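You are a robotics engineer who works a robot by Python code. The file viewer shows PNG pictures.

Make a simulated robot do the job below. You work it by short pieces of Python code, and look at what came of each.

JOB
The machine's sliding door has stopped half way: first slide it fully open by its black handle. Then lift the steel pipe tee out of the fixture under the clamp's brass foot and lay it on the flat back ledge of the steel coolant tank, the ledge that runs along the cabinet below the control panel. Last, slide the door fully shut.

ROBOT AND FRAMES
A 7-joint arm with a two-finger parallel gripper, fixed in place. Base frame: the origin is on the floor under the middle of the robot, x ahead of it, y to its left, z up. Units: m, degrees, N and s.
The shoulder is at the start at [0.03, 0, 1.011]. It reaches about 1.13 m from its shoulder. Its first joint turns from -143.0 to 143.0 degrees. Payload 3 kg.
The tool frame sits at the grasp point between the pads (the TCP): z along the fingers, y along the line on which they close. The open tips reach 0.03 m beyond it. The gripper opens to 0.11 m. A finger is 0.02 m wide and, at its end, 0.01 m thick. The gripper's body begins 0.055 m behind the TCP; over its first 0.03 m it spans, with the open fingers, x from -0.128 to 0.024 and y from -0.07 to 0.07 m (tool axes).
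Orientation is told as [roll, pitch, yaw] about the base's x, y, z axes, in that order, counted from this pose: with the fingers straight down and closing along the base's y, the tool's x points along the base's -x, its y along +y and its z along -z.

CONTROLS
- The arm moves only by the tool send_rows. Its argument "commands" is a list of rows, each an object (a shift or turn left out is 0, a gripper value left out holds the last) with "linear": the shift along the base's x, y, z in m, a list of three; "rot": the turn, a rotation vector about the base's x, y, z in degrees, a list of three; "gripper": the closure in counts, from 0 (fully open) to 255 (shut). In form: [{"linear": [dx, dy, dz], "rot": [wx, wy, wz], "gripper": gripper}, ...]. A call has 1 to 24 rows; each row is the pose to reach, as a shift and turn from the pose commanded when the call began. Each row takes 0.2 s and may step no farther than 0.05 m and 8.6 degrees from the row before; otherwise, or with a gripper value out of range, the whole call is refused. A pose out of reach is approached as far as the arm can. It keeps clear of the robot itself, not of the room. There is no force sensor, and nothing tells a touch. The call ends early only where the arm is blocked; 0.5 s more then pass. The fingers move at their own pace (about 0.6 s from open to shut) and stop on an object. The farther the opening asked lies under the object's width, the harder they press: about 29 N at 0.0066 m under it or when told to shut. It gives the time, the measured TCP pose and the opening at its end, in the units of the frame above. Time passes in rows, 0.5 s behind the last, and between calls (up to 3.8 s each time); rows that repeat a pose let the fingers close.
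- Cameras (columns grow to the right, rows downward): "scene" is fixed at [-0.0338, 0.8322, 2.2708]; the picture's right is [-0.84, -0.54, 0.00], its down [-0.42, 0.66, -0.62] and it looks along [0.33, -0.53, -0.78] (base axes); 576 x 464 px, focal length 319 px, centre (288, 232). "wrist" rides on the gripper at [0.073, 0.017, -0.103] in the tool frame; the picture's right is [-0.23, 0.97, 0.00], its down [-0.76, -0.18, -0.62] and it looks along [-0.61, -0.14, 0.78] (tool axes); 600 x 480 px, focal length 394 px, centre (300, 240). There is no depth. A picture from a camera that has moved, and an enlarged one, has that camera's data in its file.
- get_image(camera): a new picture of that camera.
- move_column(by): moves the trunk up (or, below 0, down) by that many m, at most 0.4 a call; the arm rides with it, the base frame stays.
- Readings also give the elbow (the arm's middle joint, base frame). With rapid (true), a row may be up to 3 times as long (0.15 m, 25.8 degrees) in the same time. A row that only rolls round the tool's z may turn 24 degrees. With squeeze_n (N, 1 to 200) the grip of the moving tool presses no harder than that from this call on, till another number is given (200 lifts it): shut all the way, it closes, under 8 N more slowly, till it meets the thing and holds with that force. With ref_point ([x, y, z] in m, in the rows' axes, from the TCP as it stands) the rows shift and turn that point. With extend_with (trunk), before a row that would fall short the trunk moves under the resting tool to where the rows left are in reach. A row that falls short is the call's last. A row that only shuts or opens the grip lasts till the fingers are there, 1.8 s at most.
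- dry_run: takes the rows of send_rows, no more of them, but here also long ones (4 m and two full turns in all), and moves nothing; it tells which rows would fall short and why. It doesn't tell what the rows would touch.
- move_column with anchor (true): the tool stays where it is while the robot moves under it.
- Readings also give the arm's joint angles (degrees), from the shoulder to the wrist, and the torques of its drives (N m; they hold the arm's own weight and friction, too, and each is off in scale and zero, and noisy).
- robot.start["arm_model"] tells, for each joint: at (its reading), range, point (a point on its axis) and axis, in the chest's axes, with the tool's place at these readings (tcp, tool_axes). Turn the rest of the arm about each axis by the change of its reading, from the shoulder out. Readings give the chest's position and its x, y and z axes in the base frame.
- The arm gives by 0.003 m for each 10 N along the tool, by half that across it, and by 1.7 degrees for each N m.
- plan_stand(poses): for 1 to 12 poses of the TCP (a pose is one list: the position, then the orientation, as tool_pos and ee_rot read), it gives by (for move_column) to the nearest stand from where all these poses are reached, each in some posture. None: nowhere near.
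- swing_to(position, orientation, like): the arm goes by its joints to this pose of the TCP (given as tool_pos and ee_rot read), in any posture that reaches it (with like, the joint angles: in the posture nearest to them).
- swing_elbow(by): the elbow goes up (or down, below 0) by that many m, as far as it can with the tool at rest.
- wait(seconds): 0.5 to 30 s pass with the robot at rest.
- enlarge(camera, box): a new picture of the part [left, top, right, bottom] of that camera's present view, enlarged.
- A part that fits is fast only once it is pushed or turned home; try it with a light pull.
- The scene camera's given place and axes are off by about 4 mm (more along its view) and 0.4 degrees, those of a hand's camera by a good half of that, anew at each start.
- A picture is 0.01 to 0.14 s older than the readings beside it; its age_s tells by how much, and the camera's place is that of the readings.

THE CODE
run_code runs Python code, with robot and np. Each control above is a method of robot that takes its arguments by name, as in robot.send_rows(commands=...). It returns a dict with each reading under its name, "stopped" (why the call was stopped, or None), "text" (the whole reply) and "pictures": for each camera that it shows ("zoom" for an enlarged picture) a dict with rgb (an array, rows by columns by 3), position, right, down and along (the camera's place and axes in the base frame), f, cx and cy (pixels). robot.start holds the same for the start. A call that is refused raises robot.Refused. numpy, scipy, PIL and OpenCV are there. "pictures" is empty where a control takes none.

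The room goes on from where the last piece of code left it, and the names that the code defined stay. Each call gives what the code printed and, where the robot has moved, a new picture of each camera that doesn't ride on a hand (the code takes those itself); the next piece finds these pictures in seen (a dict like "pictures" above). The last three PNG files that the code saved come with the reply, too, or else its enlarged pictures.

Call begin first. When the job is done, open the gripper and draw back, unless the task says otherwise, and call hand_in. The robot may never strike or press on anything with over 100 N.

Request:
begin()

```text
The code runs in /workdir/runs/start0.
t: 0.0
tool_pos: [0.3713, -0.0196, 1.4278]
ee_rot: [0.0, 0.0, 0.1]
gripper_width: 0.1099
joint angles: [-2.0, -0.4, 2.3, 16.3, -5.1, 38.7, -0.2]
joint torques: [0.27, -8.44, -1.01, -5.75, 0.05, -0.21, -0.06]
elbow: [0.134, -0.0176, 1.6339]
trunk travel left (down, up): [-0.39, 0.1]
chest position: [0.0001, -0.0001, 1.0974]
chest axes: [[1.0, 0.0, -0.0003], [0.0, 1.0, 0.0], [0.0003, 0.0, 1.0]]
at 0 s; pictures: scene
```

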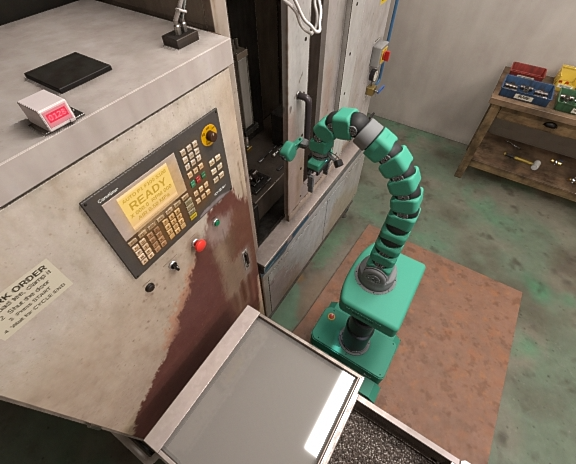

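```python
import numpy as np
from PIL import Image
print(robot.start.keys())
print(robot.start['arm_model'])
print(robot.start['text'])
for k,v in robot.start['pictures'].items():
    print(k,{a:b for a,b in v.items() if a!='rgb'})
r=robot.get_image(camera='wrist')
print(r['text'])
w=r['pictures']['wrist']
print({a:b for a,b in w.items() if a!='rgb'})
Image.fromarray(w['rgb']).save('w0.png')
r=robot.enlarge(camera='scene',box=[220,60,400,240])
Image.fromarray(r['pictures']['zoom']['rgb']).save('z0.png')
r=robot.enlarge(camera='scene',box=[120,260,420,464])
Image.fromarray(r['pictures']['zoom']['rgb']).save('z1.png')
```

```text
dict_keys(['stopped', 'text', 't', 'tool_pos', 'ee_rot', 'gripper_width', 'joint angles', 'joint torques', 'elbow', 'trunk travel left (down, up)', 'chest position', 'chest axes', 'pictures', 'arm_model'])
{'at': [-1.98, -0.44, 2.3, 16.31, -5.13, 38.67, -0.16], 'range': [[-141.0, 141.0], [-24.0, 37.0], [-36.0, 36.0], [-17.0, 37.0], [-164.0, 164.0], [-39.0, 39.0], [-172.0, 172.0]], 'point': [[0.0297, 0.0, -0.0865], [0.028, -0.0001, 0.1424], [0.0247, -0.0031, 0.2863], [0.1328, -0.0193, 0.537], [0.1975, -0.0195, 0.5686], [0.3694, -0.02, 0.5243], [0.3694, -0.02, 0.4643]], 'axis': [[0.0003, 0.0, -1.0], [-0.1038, 2.9982, 0.0], [1.9983, 0.0692, 0.0468], [-0.1454, 3.9844, 0.3211], [0.8987, -0.0026, 0.4386], [0.0086, 3.0, -0.0001], [0.0002, 0.0, -1.0]], 'slides': [False, False, False, False, False, False, False], 'tcp': [0.3695, -0.02, 0.3293], 'tool_axes': [[-1.0, 0.0001, -0.0002], [0.0001, 1.0, 0.0], [0.0002, 0.0, -1.0]]}
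t: 0.0
tool_pos: [0.3713, -0.0196, 1.4278]
ee_rot: [0.0, 0.0, 0.1]
gripper_width: 0.1099
joint angles: [-2.0, -0.4, 2.3, 16.3, -5.1, 38.7, -0.2]
joint torques: [0.27, -8.44, -1.01, -5.75, 0.05, -0.21, -0.06]
elbow: [0.134, -0.0176, 1.6339]
trunk travel left (down, up): [-0.39, 0.1]
chest position: [0.0001, -0.0001, 1.0974]
chest axes: [[1.0, 0.0, -0.0003], [0.0, 1.0, 0.0], [0.0003, 0.0, 1.0]]
scene {'position': array([-0.0338,  0.8322,  2.2708]), 'right': array([-0.8435, -0.5372,  0.    ]), 'down': array([-0.42  ,  0.6596, -0.6233]), 'along': array([ 0.3348, -0.5258, -0.782 ]), 'f': 319.0, 'cx': 288.0, 'cy': 232.0, 'age_s': 0.119}
wrist {'position': array([ 0.2971, -0.0024,  1.5317]), 'right': array([2.258e-01, 9.742e-01, 6.000e-04]), 'down': array([ 0.7634, -0.1774,  0.6211]), 'along': array([ 0.6052, -0.1398, -0.7837]), 'f': 394.4, 'cx': 300.0, 'cy': 240.0, 'age_s': 0.124}
taken
{'position': array([ 0.2971, -0.0024,  1.5317]), 'right': array([2.258e-01, 9.742e-01, 6.000e-04]), 'down': array([ 0.7634, -0.1774,  0.6211]), 'along': array([ 0.6052, -0.1398, -0.7837]), 'f': 394.4, 'cx': 300.0, 'cy': 240.0, 'age_s': 0.124}
at 0 s; pictures: w0.png, z0.png, z1.png
```

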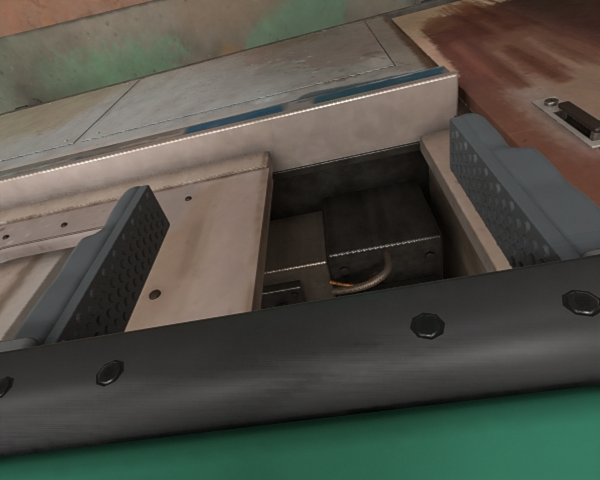

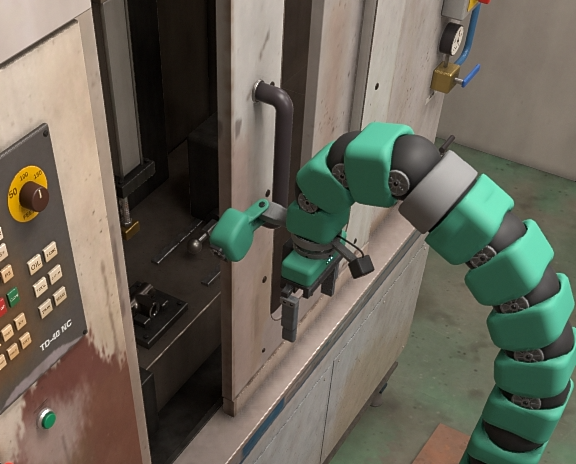

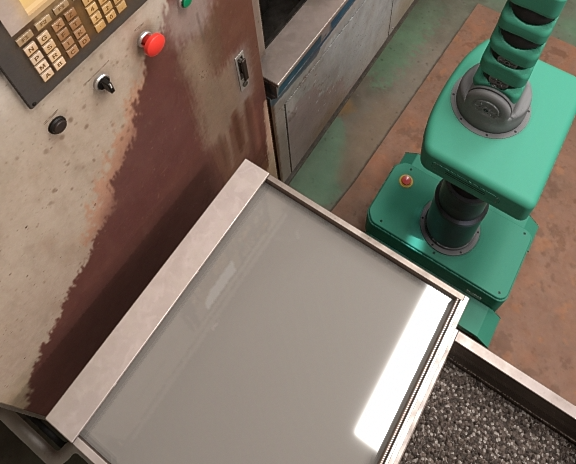

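```python
from scipy.spatial.transform import Rotation as Rot
import cv2
def ray(p,u,v):
    d=np.array(p['along'])+np.array(p['right'])*(u-p['cx'])/p['f']+np.array(p['down'])*(v-p['cy'])/p['f']
    return np.array(p['position']),d/np.linalg.norm(d)
def onplane(p,u,v,axis,val):
    o,d=ray(p,u,v); return o+d*(val-o[axis])/d[axis]
def proj(p,X):
    X=np.array(X)-np.array(p['position'])
    z=X@np.array(p['along'])
    return np.array([p['cx']+p['f']*(X@np.array(p['right']))/z,p['cy']+p['f']*(X@np.array(p['down']))/z])
def tri(obs):
    A=np.zeros((3,3));b=np.zeros(3)
    for p,u,v in obs:
        o,d=ray(p,u,v);M=np.eye(3)-np.outer(d,d);A+=M;b+=M@o
    X=np.linalg.solve(A,b)
    return X,[np.round(proj(p,X)-[u,v],1) for p,u,v in obs]
np.set_printoptions(precision=4,suppress=True)
P={}
def save(name,p,scale=1):
    P[name]=p
    im=Image.fromarray(p['rgb'])
    if scale!=1: im=im.resize((int(im.width*scale),int(im.height*scale)),Image.LANCZOS)
    im.save(name+'.png')
def zoom(name,cam,box):
    r=robot.enlarge(camera=cam,box=box); save(name,r['pictures']['zoom']); return P[name]
def wr(name):
    r=robot.get_image(camera='wrist'); save(name,r['pictures']['wrist']); return P[name]
P['w0']=w; P['s0']=robot.start['pictures']['scene']
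zoom('z2','scene',[235,125,315,215])
zoom('z3','scene',[270,80,366,200])
zoom('z4','scene',[260,0,420,130])
print({a:b for a,b in P['z2'].items() if a!='rgb'})
```

```text
{'position': array([-0.0338,  0.8322,  2.2708]), 'right': array([-0.8435, -0.5372,  0.    ]), 'down': array([-0.42  ,  0.6596, -0.6233]), 'along': array([ 0.3348, -0.5258, -0.782 ]), 'f': 1644.6, 'cx': 355.0, 'cy': 551.6, 'age_s': 0.119}
at 0 s; pictures: z2.png, z3.png, z4.png
```

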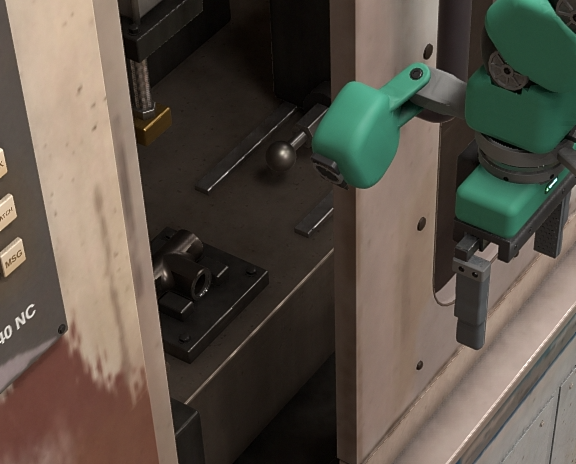

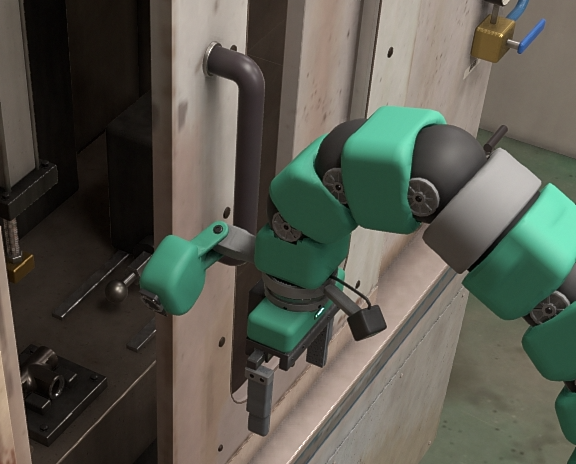

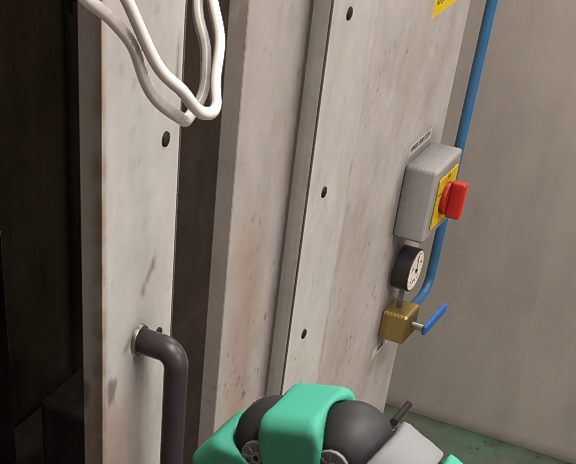

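```python
zoom('z0','scene',[220,60,400,240]); zoom('z1','scene',[120,260,420,464])
print(tri([(P['w0'],268,152),(P['z0'],234,416)]))
print(tri([(P['w0'],456,74),(P['z1'],279,84)]))
print(tri([(P['w0'],154,294),(P['z2'],421,224)]))
print(tri([(P['w0'],188,198),(P['z2'],419,366)]))
def rows_to(dp,rv=(0,0,0),g=None,step=0.03,astep=6,n=None):
    dp=np.array(dp,float);rv=np.array(rv,float)
    if n is None: n=max(1,int(np.ceil(max(np.linalg.norm(dp)/step,np.linalg.norm(rv)/astep))))
    rows=[]
    for i in range(1,n+1):
        r={'linear':(dp*i/n).tolist(),'rot':(rv*i/n).tolist()}
        if g is not None: r['gripper']=g
        rows.append(r)
    return rows
print(robot.dry_run(commands=rows_to([-0.03,0,0],[0,-40,0]))['text'])
print(robot.dry_run(commands=rows_to([0,0,0],[0,-90,0]))['text'])
```

```text
(array([ 0.5591, -0.1139,  0.9589]), [array([0.4, 2. ]), array([1.2, 0.9])])
(array([0.5112, 0.179 , 0.9414]), [array([0.4, 2.2]), array([1. , 0.7])])
(array([ 0.5667, -0.2289,  1.2366]), [array([-2.1,  4.1]), array([0.6, 5. ])])
(array([ 0.5586, -0.2262,  1.0558]), [array([0.3, 2.6]), array([2.4, 2.6])])
every row is in reach
would fall short: row 13, 14, 15 (row 13: joint 4 at its end (1 is at the shoulder); short by 0.0 m and 5.0 degrees; the last pose is in reach with the trunk moved by -0.1 m; with extend_with the robot looks for a place from which the rows are in reach)
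at 0 s; pictures: scene, z0.png, z1.png
```

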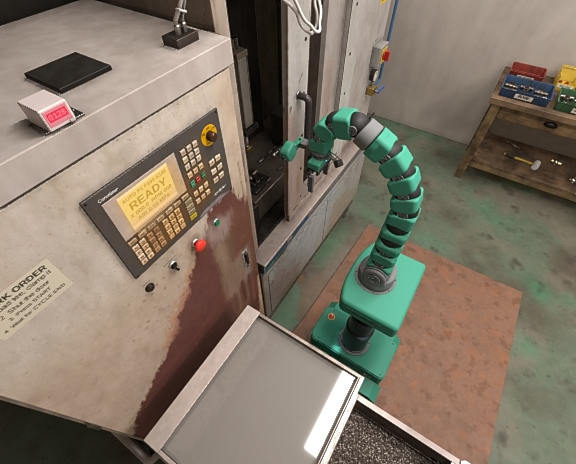

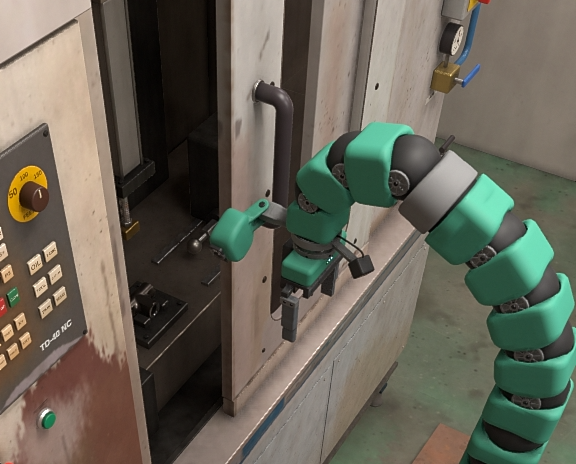

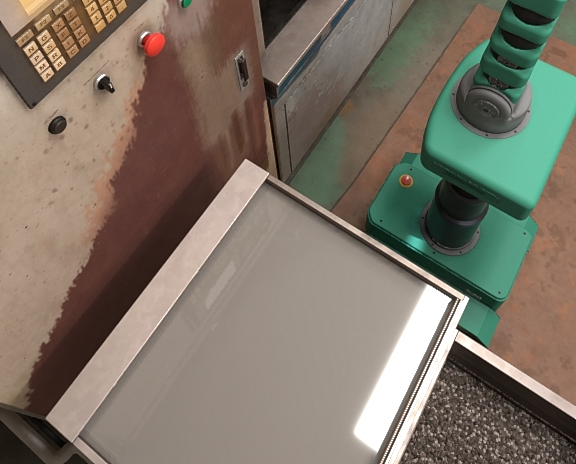

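```python
S={}
def upd(r):
    global S
    S=r
    print('t',r.get('t'),'pos',np.round(r['tool_pos'],4),'rot',r['ee_rot'],'w',r['gripper_width'],'stop',r['stopped'])
    print('  q',r['joint angles'],'tau',r['joint torques'],'elbow',r['elbow'],'trunk',r.get('trunk travel left (down, up)'))
    return r
r=upd(robot.send_rows(commands=rows_to([-0.03,0,0],[0,-50,0])))
print(r['text'])
wr('w1')
```

```text
t 2.9 pos [ 0.3403 -0.0211  1.4295] rot [-0.4, -50.0, 0.1] w 0.1099 stop None
  q [3.9, -13.0, 4.2, 30.8, -7.6, 15.4, 1.0] tau [0.25, -1.47, -0.37, -8.02, -0.09, -1.11, -0.05] elbow [-0.0832, -0.0242, 1.5771] trunk [-0.39, 0.1]
t: 2.9
tool_pos: [0.3403, -0.0211, 1.4295]
ee_rot: [-0.4, -50.0, 0.1]
gripper_width: 0.1099
joint angles: [3.9, -13.0, 4.2, 30.8, -7.6, 15.4, 1.0]
joint torques: [0.25, -1.47, -0.37, -8.02, -0.09, -1.11, -0.05]
elbow: [-0.0832, -0.0242, 1.5771]
joints allow a turn about the tool's z of: [240.0, -230.0]
trunk travel left (down, up): [-0.39, 0.1]
chest position: [-0.0002, -0.0001, 1.0974]
chest axes: [[1.0, 0.0, 0.0], [0.0, 1.0, 0.0], [0.0, 0.0, 1.0]]
at 3 s; pictures: scene, w1.png
```

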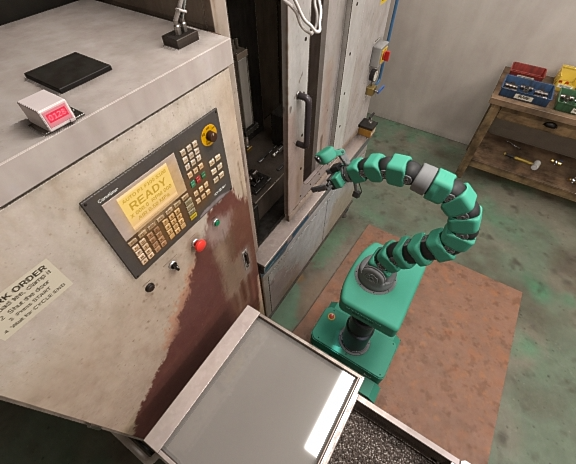

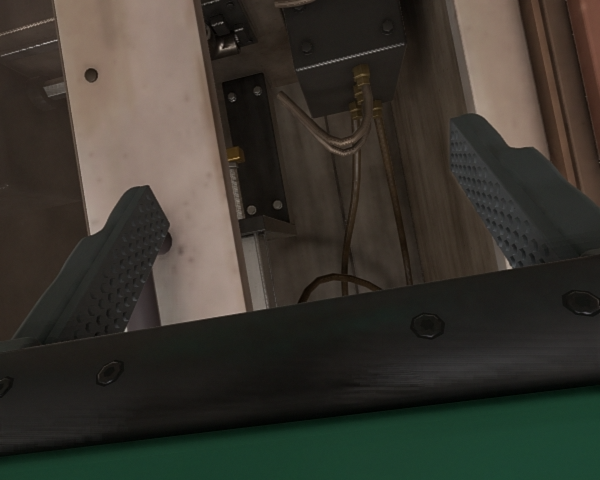

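```python
def flip(p):
    q=dict(p);H,W=p['rgb'].shape[:2]
    q['rgb']=p['rgb'][::-1,::-1].copy();q['right']=-np.array(p['right']);q['down']=-np.array(p['down'])
    q['cx']=W-p['cx'];q['cy']=H-p['cy'];return q
def gam(p,g):
    q=dict(p);q['rgb']=(255*(p['rgb']/255.)**g).astype(np.uint8);return q
def wr(name,fl=True,g=1.0):
    p=robot.get_image(camera='wrist')['pictures']['wrist']
    if fl: p=flip(p)
    save(name,gam(p,g)); return P[name]
def zoom(name,cam,box,fl=False,g=1.0):
    if fl: box=[600-box[2],480-box[3],600-box[0],480-box[1]]
    p=robot.enlarge(camera=cam,box=box)['pictures']['zoom']
    if fl: p=flip(p)
    save(name,gam(p,g)); return P[name]
zoom('z5','scene',[260,80,350,160])
r=upd(robot.send_rows(commands=rows_to([-0.02,-0.14,0.05],[0,-15,0])))
wr('w2',g=0.8)
```

```text
t 4.6 pos [ 0.3198 -0.1598  1.478 ] rot [0.2, -65.1, 0.0] w 0.1099 stop None
  q [37.1, -12.4, 28.8, 29.1, -29.0, 15.8, -17.4] tau [0.82, -3.59, -2.41, -5.83, 0.5, -0.67, 0.07] elbow [-0.121, -0.1185, 1.5174] trunk [-0.39, 0.1]
at 5 s; pictures: scene, z5.png, w2.png
```

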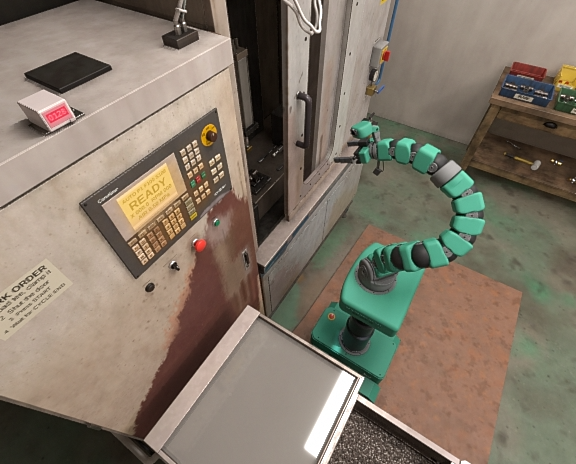

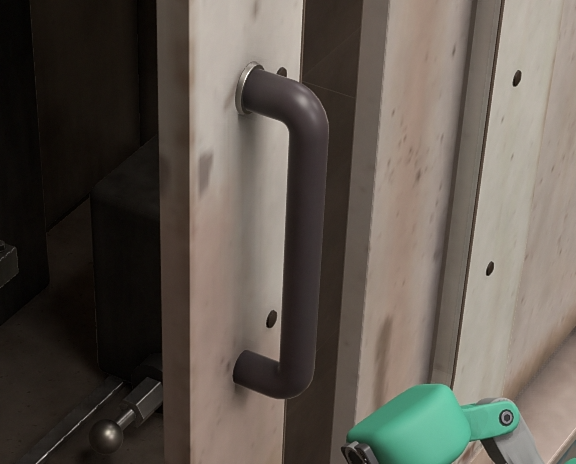

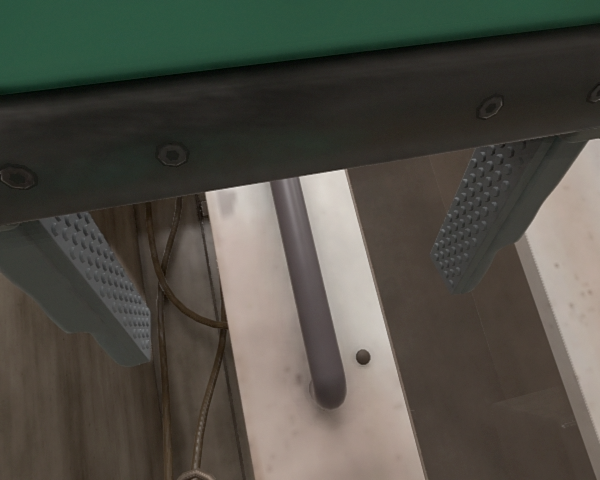

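```python
def plane(p,a,b):
    o,d1=ray(p,*a);_,d2=ray(p,*b);n=np.cross(d1,d2);n/=np.linalg.norm(n);return n,n@o
def vline(pls,z):
    A=np.array([n[:2] for n,c in pls]);b=np.array([c-n[2]*z for n,c in pls]);return np.linalg.lstsq(A,b,rcond=None)[0]
pls=[plane(P['z5'],(308,150),(298,350)),plane(P['w2'],(286,185),(326,375))]
for z in (1.45,1.55,1.65): print(z,vline(pls,z))
print(tri([(P['z5'],271,319),(P['w2'],363,357)]))
for uv in [(250,89),(243,368)]: print(onplane(P['z5'],*uv,0,0.562))
print(onplane(P['w2'],329,398,0,0.51))
# door edge
print(onplane(P['w2'],206,200,0,0.562),onplane(P['w2'],255,470,0,0.562),onplane(P['w2'],347,175,0,0.562))
print(tri([(P['z5'],205,172),(P['w2'],226,205)]))
```

```text
1.45 [ 0.52   -0.1866]
1.55 [ 0.5208 -0.1873]
1.65 [ 0.5215 -0.1879]
(array([ 0.5723, -0.2337,  1.4239]), [array([-2. ,  4.9]), array([ 1.9, -3.9])])
[ 0.562  -0.1781  1.6409]
[ 0.562  -0.1788  1.421 ]
[ 0.51   -0.1837  1.4036]
[ 0.562  -0.114   1.5953] [ 0.562  -0.1172  1.354 ] [ 0.562  -0.2563  1.5971]
(array([ 0.5728, -0.1347,  1.5948]), [array([-3.9,  6.7]), array([ 2.6, -4.3])])
at 5 s; pictures: none, as the robot has not moved
```

```python
def Rm(rpy): return Rot.from_euler('xyz',rpy,degrees=True)
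CMD={'p':np.array([0.3713-0.05,-0.0196-0.14,1.4278+0.05]),'R':Rm([0,-65,0.1])}
def delta(p,rpy):
    p0=np.array(S['tool_pos']);R0=Rm(S['ee_rot'])
    return np.array(p)-p0,(Rm(rpy)*R0.inv()).as_rotvec(degrees=True)
def path_rows(poses):
    rows=[]
    for p,rpy in poses:
        dp,rv=delta(p,rpy);rows.append({'linear':dp.tolist(),'rot':rv.tolist()})
    return rows
for z in (1.48,1.53):
    poses=[([0.42,-0.185,z],[0,-90,0])]+[([0.515,y,z],[0,-90,0]) for y in (-0.185,-0.3,-0.4,-0.5,-0.55,-0.3,-0.1,0,0.12)]
    print(robot.dry_run(commands=path_rows(poses))['text'])
    print(robot.plan_stand(poses=[list(p)+list(o) for p,o in poses])['text'])
```

```text
every row is in reach
by: 0.0
every row is in reach
by: 0.0
at 5 s; pictures: scene
```

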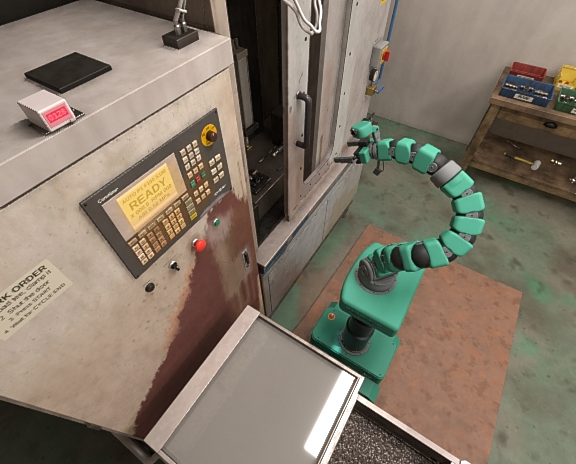

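```python
def go(p,rpy,g=None,step=0.03,astep=6,dry=False,**kw):
    dp,rv=delta(p,rpy)
    rows=rows_to(dp,rv,g,step,astep)
    if len(rows)>24: rows=rows_to(dp,rv,g,n=24)
    if dry: 
        t=robot.dry_run(commands=rows)['text'];print(t);return t
    return upd(robot.send_rows(commands=rows,**kw))
def rel(dp,rv=(0,0,0),g=None,step=0.02,astep=5,**kw):
    return upd(robot.send_rows(commands=rows_to(dp,rv,g,step,astep),**kw))
go([0.40,-0.10,1.50],[0,-80,0]); wr('w3',g=0.8)
go([0.40,-0.27,1.50],[0,-80,0]); wr('w4',g=0.8)
go([0.42,-0.185,1.52],[0,-90,0]); wr('w5',g=0.8)
```

```text
t 6.1 pos [ 0.3998 -0.1007  1.4989] rot [-0.5, -80.1, 0.5] w 0.1099 stop None
  q [29.4, -11.7, 21.6, 33.0, -23.7, 4.0, -10.5] tau [0.06, -3.91, -1.7, -8.84, 0.08, -0.9, 0.01] elbow [-0.0706, -0.0924, 1.5363] trunk [-0.39, 0.1]
t 8.4 pos [ 0.3996 -0.2691  1.5006] rot [0.9, -79.7, -1.0] w 0.1099 stop None
  q [34.7, -7.3, 32.5, 26.5, -21.2, 10.5, -38.2] tau [0.19, -6.82, -4.88, -4.16, 0.69, -0.96, -0.02] elbow [-0.0565, -0.2009, 1.4912] trunk [-0.39, 0.1]
t 9.5 pos [ 0.4211 -0.1836  1.5179] rot [-17.2, -89.8, 17.0] w 0.1099 stop None
  q [37.1, -8.6, 31.5, 31.5, -16.4, 2.8, -37.2] tau [0.49, -6.82, -3.38, -4.08, 0.22, -1.31, 0.04] elbow [-0.0521, -0.1628, 1.4937] trunk [-0.39, 0.1]
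at 10 s; pictures: scene, w3.png, w4.png, w5.png
```

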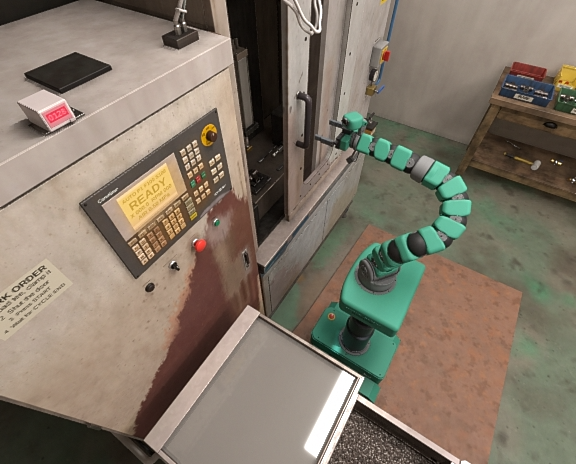

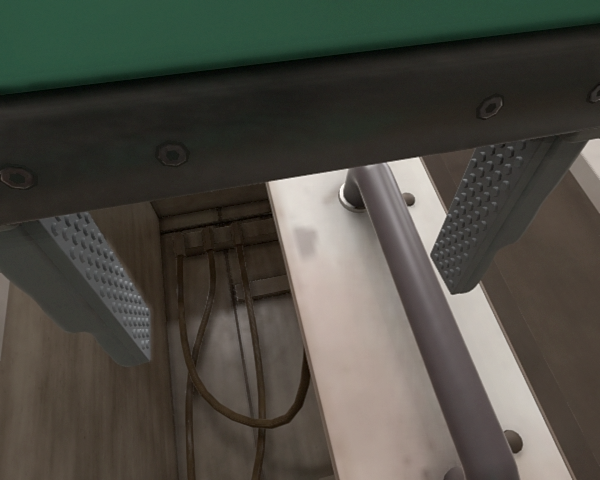

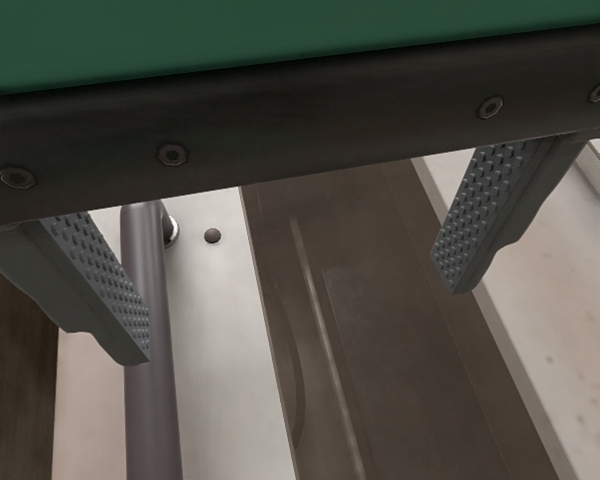

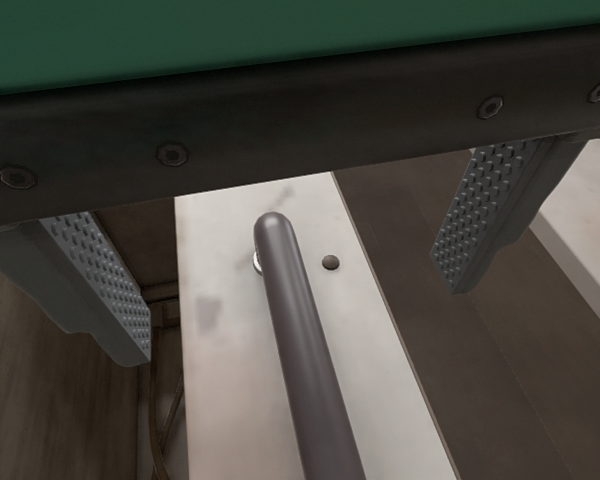

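```python
pls=[plane(P['w3'],(387,200),(491,470)),plane(P['w4'],(142,230),(154,470)),plane(P['w5'],(281,260),(333,470)),plane(P['w2'],(286,185),(326,375))]
for z in (1.45,1.55,1.62):
    xy=vline(pls,z);print(z,xy,[round(n@np.r_[xy,z]-c,4) for n,c in pls])
print(tri([(P['w3'],408,199),(P['w4'],212,235),(P['w5'],330,262)]))
print(tri([(P['w3'],511,441),(P['w2'],363,357)]))
print(tri([(P['w3'],306,240),(P['w5'],208,313),(P['w2'],226,205)]))
```

```text
1.45 [ 0.517  -0.1865] [np.float64(0.0007), np.float64(0.0006), np.float64(-0.0009), np.float64(-0.0003)]
1.55 [ 0.5156 -0.1869] [np.float64(0.001), np.float64(0.0008), np.float64(-0.0014), np.float64(-0.0003)]
1.62 [ 0.5147 -0.1871] [np.float64(0.0012), np.float64(0.001), np.float64(-0.0018), np.float64(-0.0003)]
(array([ 0.5643, -0.2281,  1.6115]), [array([-0.7,  1.7]), array([-0.7, -0.2]), array([ 1.3, -1.6])])
(array([ 0.5675, -0.2299,  1.4213]), [array([-0.1, -0.2]), array([0.1, 0.1])])
(array([ 0.5605, -0.1323,  1.587 ]), [array([0.5, 2.5]), array([-0.9, -2. ]), array([ 0.3, -0.7])])
at 10 s; pictures: none, as the robot has not moved
```

```python
go([0.47,-0.187,1.52],[0,-90,0],g=70,step=0.015)
go([0.512,-0.187,1.52],[0,-90,0],step=0.01)
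wr('w6',g=0.8); zoom('z6','scene',[270,80,370,170]);
```

```text
t 10.8 pos [ 0.4706 -0.1889  1.5232] rot [-148.5, -89.7, 148.6] w 0.0802 stop None
  q [27.0, -7.0, 28.7, 30.0, -15.6, 1.2, -36.4] tau [0.49, -7.45, -3.22, -5.12, 0.04, -0.81, -0.02] elbow [-0.0038, -0.1833, 1.5082] trunk [-0.39, 0.1]
t 12.5 pos [ 0.5112 -0.187   1.521 ] rot [83.9, -89.7, -83.8] w 0.0802 stop None
  q [20.4, -5.5, 26.4, 29.0, -14.5, 0.1, -35.0] tau [-0.48, -7.4, -3.28, -2.96, 0.05, -1.14, 0.04] elbow [0.0368, -0.1886, 1.5171] trunk [-0.39, 0.1]
at 12 s; pictures: scene, w6.png, z6.png
```

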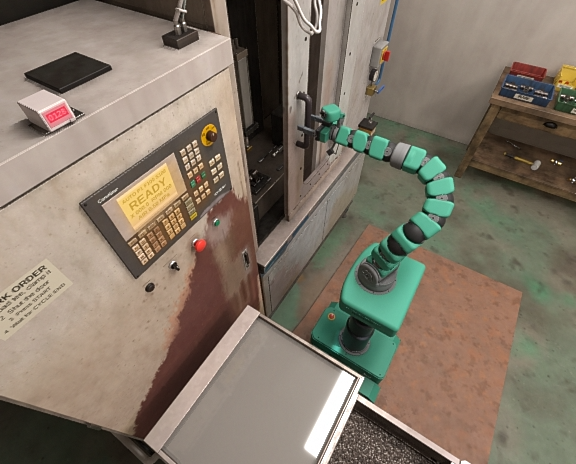

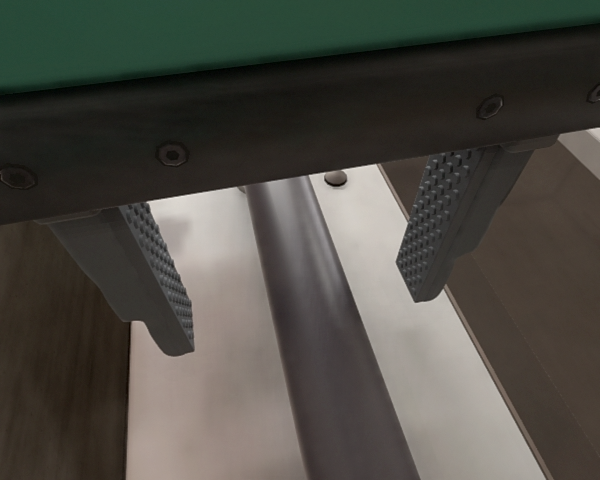

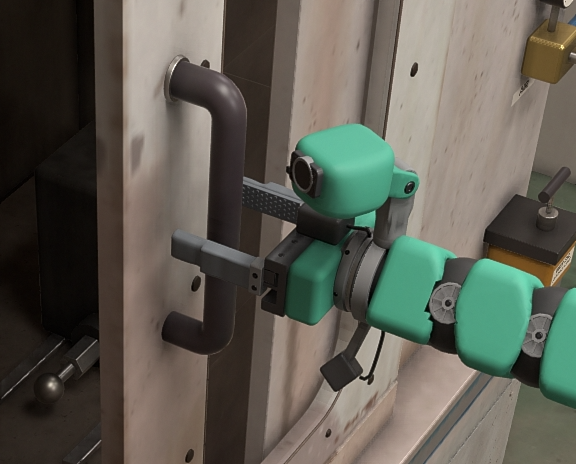

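```python
upd(robot.send_rows(commands=[{'gripper':255}]*3,squeeze_n=30))
p_g=np.array(S['tool_pos']); ycmd=p_g[1]
rel([0,-0.03,0],step=0.006); ycmd-=0.03
print('lag',S['tool_pos'][1]-ycmd, Rm(S['ee_rot']).apply([0,0,-1]))
wr('w7',g=0.8);
```

```text
t 14.0 pos [ 0.512  -0.1869  1.5205] rot [71.1, -89.9, -71.0] w 0.027 stop None
  q [20.3, -5.5, 26.4, 29.0, -14.6, 0.1, -35.1] tau [-0.39, -8.59, -3.23, -4.58, 0.03, -0.61, 0.04] elbow [0.0372, -0.1855, 1.5193] trunk [-0.39, 0.1]
t 15.5 pos [ 0.512  -0.2102  1.5204] rot [25.1, -89.7, -24.2] w 0.027 stop None
  q [19.8, -5.1, 29.1, 27.7, -17.2, 1.7, -37.8] tau [8.77, 2.75, -3.93, -28.79, -0.13, -6.22, 0.1] elbow [0.0379, -0.2032, 1.5021] trunk [-0.39, 0.1]
lag 0.0067000000000000115 [ 0.9999  0.0157 -0.0047]
at 15 s; pictures: scene, w7.png
```

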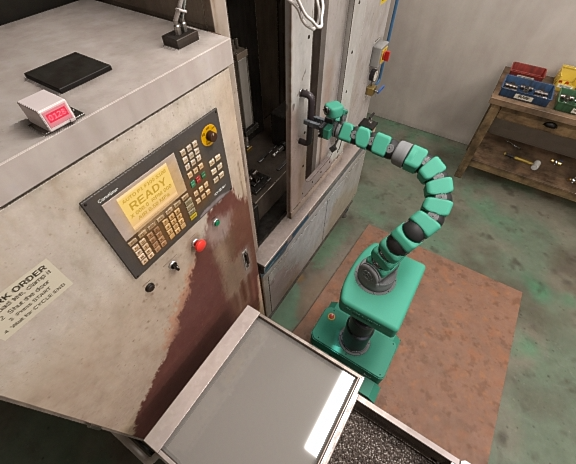

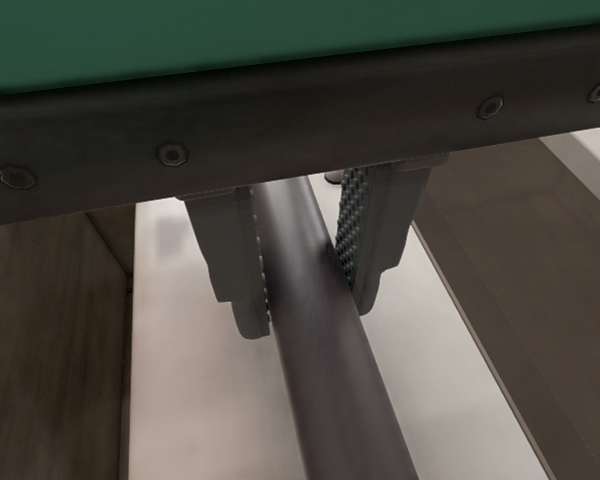

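```python
AM=robot.start['arm_model']
def fk(q,chest=None):
    pts=np.array(AM['point'],float);ax=np.array(AM['axis'],float);tcp=np.array(AM['tcp'],float);T=np.array(AM['tool_axes'],float)
    for i in range(7):
        R=Rot.from_rotvec(ax[i]*np.radians(q[i]-AM['at'][i]));c=pts[i].copy()
        for j in range(i+1,7):
            pts[j]=c+R.apply(pts[j]-c);ax[j]=R.apply(ax[j])
        tcp=c+R.apply(tcp-c);T=R.apply(T)
    J=np.array([np.r_[np.cross(ax[i],tcp-pts[i]),ax[i]] for i in range(7)]).T
    off=np.array(chest if chest is not None else S['chest position'])
    return tcp+off,T,J,pts+off
tcp,T,J,pts=fk(S['joint angles']);print(tcp,T,J,pts,sep='\n')
tau0=np.array([-0.4,-8.0,-3.25,-3.8,0.04,-0.85,0.04])
def force(tau0,r=None):
    r=r or S
    J=fk(r['joint angles'])[2];dt=np.array(r['joint torques'])-tau0
    W=np.linalg.lstsq(np.vstack([J.T,np.diag([0,0,0,.3,.3,.3])]),np.r_[dt,np.zeros(6)],rcond=None)[0]
    return W
print(force(tau0))
```

```text
[ 0.3992 -0.1472  1.4569]
[[-0.0035  0.0026 -1.    ]
 [-0.0165  0.9999  0.0027]
 [ 0.9999  0.0165 -0.0034]]
[[-0.1476  0.6151  0.032  -0.3934 -0.0014 -0.0074  0.    ]
 [-0.3704 -0.2213  0.0724  1.3349  0.1044  0.3597 -0.0001]
 [-0.     -1.2004 -0.0202 -0.9466  0.0815 -0.4613 -0.    ]
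 [ 0.0003  1.0161  1.815  -0.1315  0.9971 -0.0327  0.9999]
 [ 0.      2.8227 -0.6534  2.2867 -0.0382  2.3653  0.0165]
 [-1.      0.0003  0.5284  3.2792  0.0665  1.845  -0.0034]]
[[ 0.0289  0.0004  1.0101]
 [ 0.0273  0.0009  1.239 ]
 [-0.0095  0.0111  1.3778]
 [-0.011  -0.2133  1.5343]
 [ 0.0608 -0.216   1.5391]
 [ 0.2042 -0.1505  1.4575]
 [ 0.2642 -0.1495  1.4573]]
[ -1.9312 -19.8931  -2.203    1.1935   1.2823  -1.2343]
at 15 s; pictures: none, as the robot has not moved
```

```python
def slide(sign,nmax,stepy=0.01,laglim=0.0115):
    global ycmd,S
    for i in range(nmax):
        yp=S['tool_pos'][1]
        r=robot.send_rows(commands=rows_to([0,sign*stepy,0],n=2)); S=r; ycmd+=sign*stepy
        lag=sign*(ycmd-r['tool_pos'][1])
        print(np.round(r['tool_pos'],4),'dy %.4f lag %.4f'%(r['tool_pos'][1]-yp,lag),'w',r['gripper_width'],r['joint torques'],r['stopped'])
        if lag>laglim or r['stopped']: print('halt');break
slide(-1,16)
print(S['text'])
wr('w8',g=0.8);
```

```text
[ 0.512  -0.2198  1.5206] dy -0.0096 lag 0.0071 w 0.027 [7.41, 2.03, -3.48, -25.3, -0.31, -5.53, 0.09] None
[ 0.5114 -0.2303  1.5196] dy -0.0105 lag 0.0066 w 0.027 [7.81, 0.78, -4.25, -25.79, -0.27, -5.41, 0.07] None
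[ 0.5109 -0.2384  1.5194] dy -0.0081 lag 0.0085 w 0.027 [8.12, -0.79, -4.28, -29.26, -0.39, -7.71, 0.04] None
[ 0.5108 -0.2511  1.5199] dy -0.0127 lag 0.0058 w 0.027 [6.99, -2.44, -4.86, -26.98, -0.35, -7.5, 0.02] None
[ 0.5111 -0.2586  1.5203] dy -0.0075 lag 0.0083 w 0.027 [8.65, 0.82, -5.04, -33.59, -0.42, -9.35, 0.03] None
[ 0.5115 -0.2695  1.5199] dy -0.0109 lag 0.0074 w 0.027 [7.97, -2.66, -5.22, -29.97, -0.4, -8.62, 0.03] None
[ 0.5112 -0.279   1.5196] dy -0.0095 lag 0.0079 w 0.027 [8.28, -9.39, -6.28, -36.3, -0.17, -11.67, 0.07] None
[ 0.5102 -0.2883  1.52  ] dy -0.0093 lag 0.0086 w 0.027 [7.17, -5.73, -6.22, -30.31, -0.21, -10.39, 0.04] None
[ 0.5115 -0.2977  1.5197] dy -0.0094 lag 0.0092 w 0.027 [7.75, 4.2, -4.08, -30.09, -0.6, -9.73, 0.03] None
[ 0.512  -0.3082  1.5197] dy -0.0105 lag 0.0087 w 0.027 [8.51, 1.73, -4.46, -32.28, -0.53, -11.19, 0.03] None
[ 0.5118 -0.3179  1.5196] dy -0.0097 lag 0.0090 w 0.027 [8.97, -2.07, -4.85, -36.0, -0.1, -13.68, 0.07] None
[ 0.5106 -0.3279  1.5204] dy -0.0100 lag 0.0090 w 0.027 [8.44, -2.49, -4.9, -35.09, 0.04, -13.81, 0.05] None
[ 0.5121 -0.3389  1.5203] dy -0.0110 lag 0.0080 w 0.027 [8.27, 2.74, -3.54, -28.67, -0.13, -12.35, 0.04] None
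[ 0.5108 -0.3481  1.5202] dy -0.0092 lag 0.0088 w 0.027 [8.52, 0.97, -3.2, -31.75, -0.05, -14.02, 0.06] None
[ 0.5111 -0.3561  1.5202] dy -0.0080 lag 0.0108 w 0.027 [9.71, -4.02, -4.15, -36.03, 0.39, -15.54, 0.06] None
[ 0.5104 -0.3652  1.5198] dy -0.0091 lag 0.0117 w 0.027 [8.97, -2.63, -4.23, -36.91, 0.54, -15.98, 0.04] None
halt
t: 28.3
tool_pos: [0.5104, -0.3652, 1.5198]
ee_rot: [3.1, -89.9, -1.8]
gripper_width: 0.027
joint angles: [17.5, -1.0, 31.6, 19.0, 10.8, 10.9, -72.7]
joint torques: [8.97, -2.63, -4.23, -36.91, 0.54, -15.98, 0.04]
elbow: [0.0631, -0.2692, 1.4837]
joints allow a turn about the tool's z of: [270.0, -110.0]
trunk travel left (down, up): [-0.39, 0.1]
chest position: [0.0002, 0.0014, 1.0985]
chest axes: [[1.0, 0.0001, 0.0001], [-0.0001, 1.0, -0.0016], [-0.0001, 0.0016, 1.0]]
at 28 s; pictures: scene, w8.png
```

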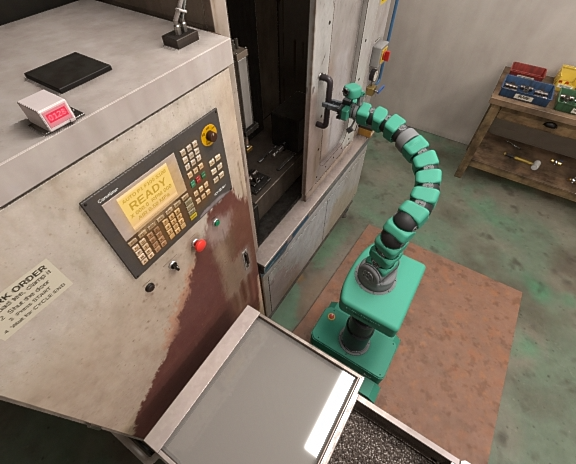

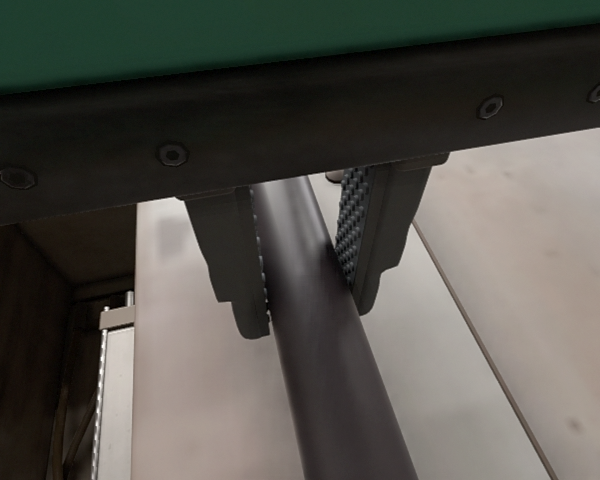

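```python
def slide(sign,nmax,stepy=0.01,tlim=13.0,laglim=0.02):
    global ycmd,S
    for i in range(nmax):
        yp=S['tool_pos'][1]
        r=robot.send_rows(commands=rows_to([0,sign*stepy,0],n=2)); S=r; ycmd+=sign*stepy
        lag=sign*(ycmd-r['tool_pos'][1]);dy=r['tool_pos'][1]-yp
        print(np.round(r['tool_pos'],4),'dy %.4f lag %.4f'%(dy,lag),'w',r['gripper_width'],r['joint torques'],r['stopped'])
        if lag>laglim or r['stopped'] or abs(r['joint torques'][0])>tlim or (i>1 and sign*dy<0.4*stepy): print('halt');break
slide(-1,16)
print(S['text'])
wr('w8',g=0.8);
```

```text
[ 0.5114 -0.3764  1.5204] dy -0.0112 lag 0.0105 w 0.027 [8.74, -5.08, -4.63, -34.15, 0.62, -15.21, 0.06] None
[ 0.5114 -0.3855  1.5211] dy -0.0091 lag 0.0114 w 0.027 [9.58, 5.91, -0.96, -33.41, -0.2, -16.94, -0.06] None
[ 0.5112 -0.396   1.5204] dy -0.0105 lag 0.0109 w 0.027 [10.04, -2.94, -4.01, -38.01, 0.8, -18.14, 0.11] None
[ 0.5108 -0.405   1.5196] dy -0.0090 lag 0.0119 w 0.027 [9.71, -7.02, -4.4, -41.91, 1.33, -20.3, 0.03] None
[ 0.5121 -0.4061  1.5198] dy -0.0011 lag 0.0208 w 0.027 [2.4, -3.42, -7.07, -12.11, 0.97, -6.09, -0.12] stopped in row 2: the arm was blocked; the commanded pose is now the measured one
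halt
t: 32.8
tool_pos: [0.5121, -0.4061, 1.5198]
ee_rot: [-4.6, -89.7, 6.9]
gripper_width: 0.027
joint angles: [15.5, 0.9, 31.3, 15.7, 14.9, 14.4, -75.4]
joint torques: [2.4, -3.42, -7.07, -12.11, 0.97, -6.09, -0.12]
elbow: [0.081, -0.2849, 1.4825]
joints allow a turn about the tool's z of: [270.0, -100.0]
trunk travel left (down, up): [-0.389, 0.101]
chest position: [-0.0005, 0.0011, 1.098]
chest axes: [[1.0, 0.0001, 0.0002], [-0.0001, 1.0, -0.0006], [-0.0002, 0.0006, 1.0]]
stopped in row 2: the arm was blocked; the commanded pose is now the measured one
at 33 s; pictures: scene, w8.png
```

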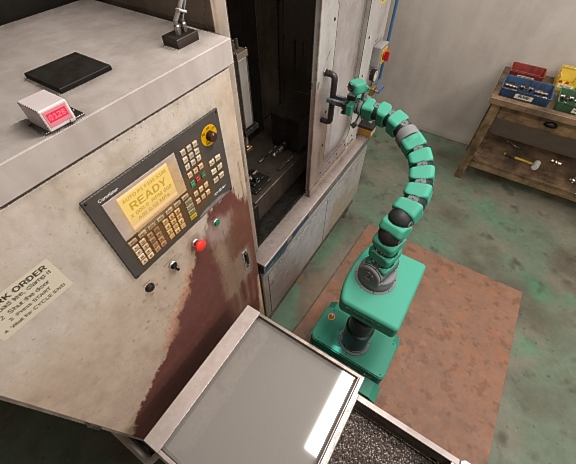

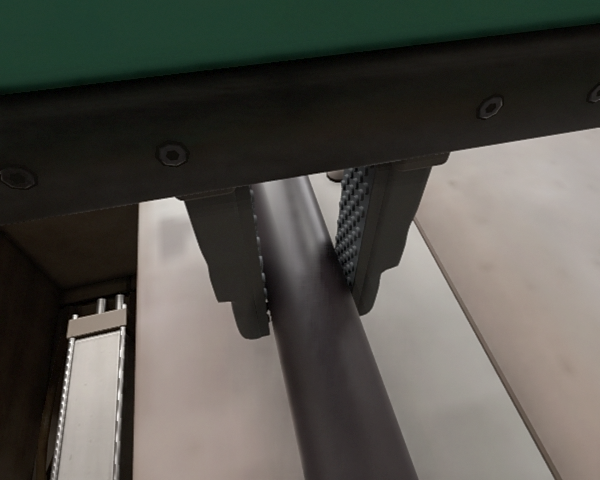

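```python
print('jamb', onplane(P['w0'],420,138,2,0.95), onplane(P['w0'],420,138,0,0.57))
ycmd=S['tool_pos'][1]
for i in range(4):
    slide(-1,1,stepy=0.005)
    if S['stopped']: break
print(S['text'])
zoom('z7','scene',[240,110,400,280]);zoom('z8','scene',[260,0,420,130]);
```

```text
jamb [0.5907 0.1224 0.95  ] [0.57   0.1136 0.9909]
[ 0.5122 -0.4063  1.5198] dy -0.0002 lag 0.0048 w 0.027 [7.62, 2.99, -2.37, -26.66, 0.41, -13.93, 0.1] None
[ 0.5123 -0.4064  1.5198] dy -0.0001 lag 0.0097 w 0.027 [12.1, 2.32, 1.5, -39.82, 0.18, -23.91, -0.2] None
[ 0.5124 -0.4064  1.5198] dy 0.0000 lag 0.0147 w 0.027 [2.77, 2.97, -4.59, -9.78, 0.4, -5.87, -0.09] stopped in row 2: the arm was blocked; the commanded pose is now the measured one
halt
t: 35.0
tool_pos: [0.5124, -0.4064, 1.5198]
ee_rot: [-2.2, -89.7, 6.1]
gripper_width: 0.027
joint angles: [17.2, 1.7, 30.4, 15.3, 19.5, 15.7, -77.5]
joint torques: [2.77, 2.97, -4.59, -9.78, 0.4, -5.87, -0.09]
elbow: [0.083, -0.286, 1.4857]
joints allow a turn about the tool's z of: [270.0, -100.0]
trunk travel left (down, up): [-0.39, 0.1]
chest position: [-0.0002, 0.001, 1.0977]
chest axes: [[1.0, 0.0001, 0.0004], [-0.0001, 1.0, -0.0008], [-0.0004, 0.0008, 1.0]]
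stopped in row 2: the arm was blocked; the commanded pose is now the measured one
at 35 s; pictures: scene, z7.png, z8.png
```

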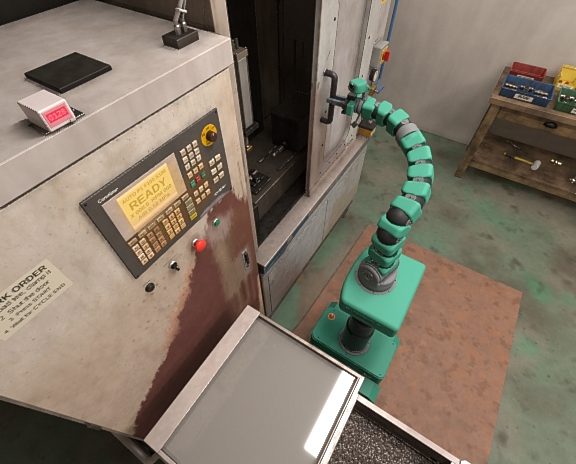

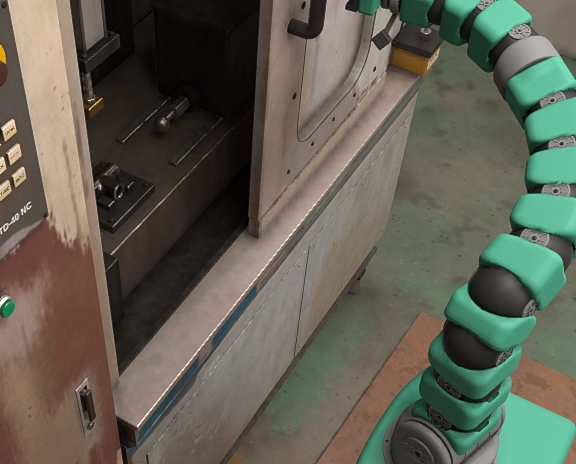

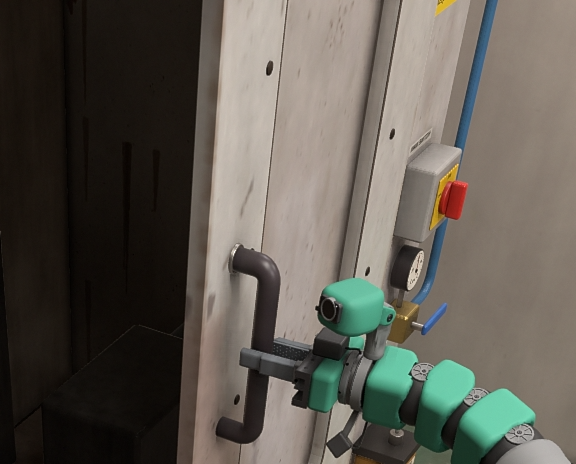

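```python
upd(robot.send_rows(commands=[{'gripper':70}]*2))
go([0.42,-0.406,1.52],[0,-90,0],step=0.02)
go([0.38,-0.25,1.42],[0,-45,0])
wr('w9',g=0.7)
go([0.38,-0.10,1.40],[0,-35,0],g=0)
wr('w10',g=0.7);
```

```text
t 36.0 pos [ 0.5129 -0.4131  1.5189] rot [13.7, -89.6, -10.0] w 0.0798 stop None
  q [17.0, 1.9, 30.4, 15.1, 19.6, 15.8, -77.5] tau [-0.09, -10.84, -10.21, -4.21, 1.63, -0.22, -0.04] elbow [0.0832, -0.2874, 1.4883] trunk [-0.39, 0.1]
t 37.4 pos [ 0.4195 -0.4037  1.5199] rot [-157.2, -89.8, 157.5] w 0.0798 stop None
  q [32.7, -1.3, 31.7, 20.0, 16.6, 14.2, -77.7] tau [-0.07, -11.31, -8.11, -3.64, 1.65, -0.6, 0.08] elbow [-0.0099, -0.2645, 1.4882] trunk [-0.39, 0.1]
t 39.5 pos [ 0.3802 -0.2552  1.4201] rot [0.2, -44.8, -0.6] w 0.0798 stop None
  q [47.4, -3.6, 7.9, 24.5, 18.6, 20.9, -52.4] tau [0.29, -8.68, -1.22, -4.95, 1.27, -0.77, -0.05] elbow [0.031, -0.0989, 1.6028] trunk [-0.39, 0.1]
t 41.1 pos [ 0.3785 -0.095   1.4018] rot [-0.5, -35.0, 0.2] w 0.1093 stop None
  q [33.2, -7.7, -4.4, 26.9, 29.3, 22.5, -39.2] tau [0.56, -6.42, 0.73, -4.56, 0.87, -1.47, 0.03] elbow [0.0385, 0.0353, 1.6062] trunk [-0.39, 0.1]
at 41 s; pictures: scene, w9.png, w10.png
```

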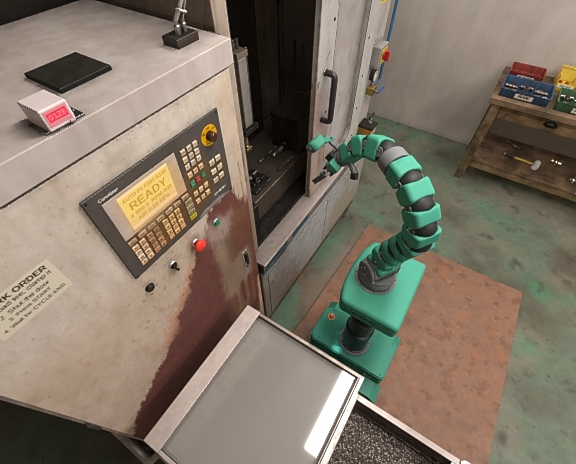

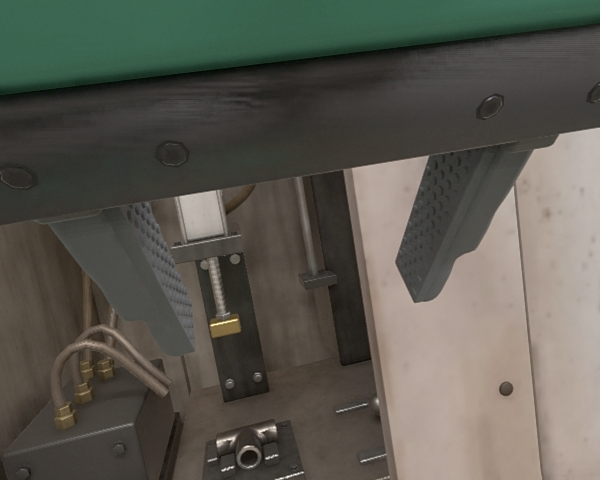

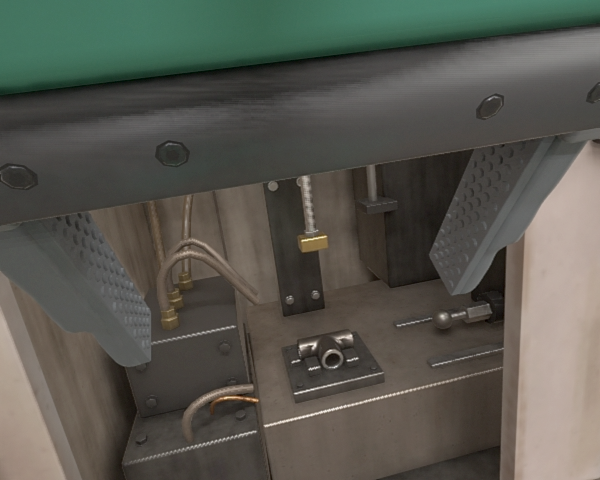

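```python
zoom('a1','wrist',[265,305,395,409],fl=True,g=0.7)
go([0.48,-0.18,1.36],[0,-35,0])
wr('w11',g=0.7)
zoom('z9','scene',[240,160,280,200],g=0.6);
```

```text
t 42.6 pos [ 0.4804 -0.1812  1.3596] rot [0.3, -35.0, 0.3] w 0.1093 stop None
  q [34.9, -1.1, -2.2, 24.2, 27.8, 19.7, -43.1] tau [-0.61, -9.14, 1.23, -7.71, 0.93, -0.3, -0.08] elbow [0.1463, -0.0584, 1.5971] trunk [-0.39, 0.1]
at 43 s; pictures: scene, a1.png, w11.png, z9.png
```

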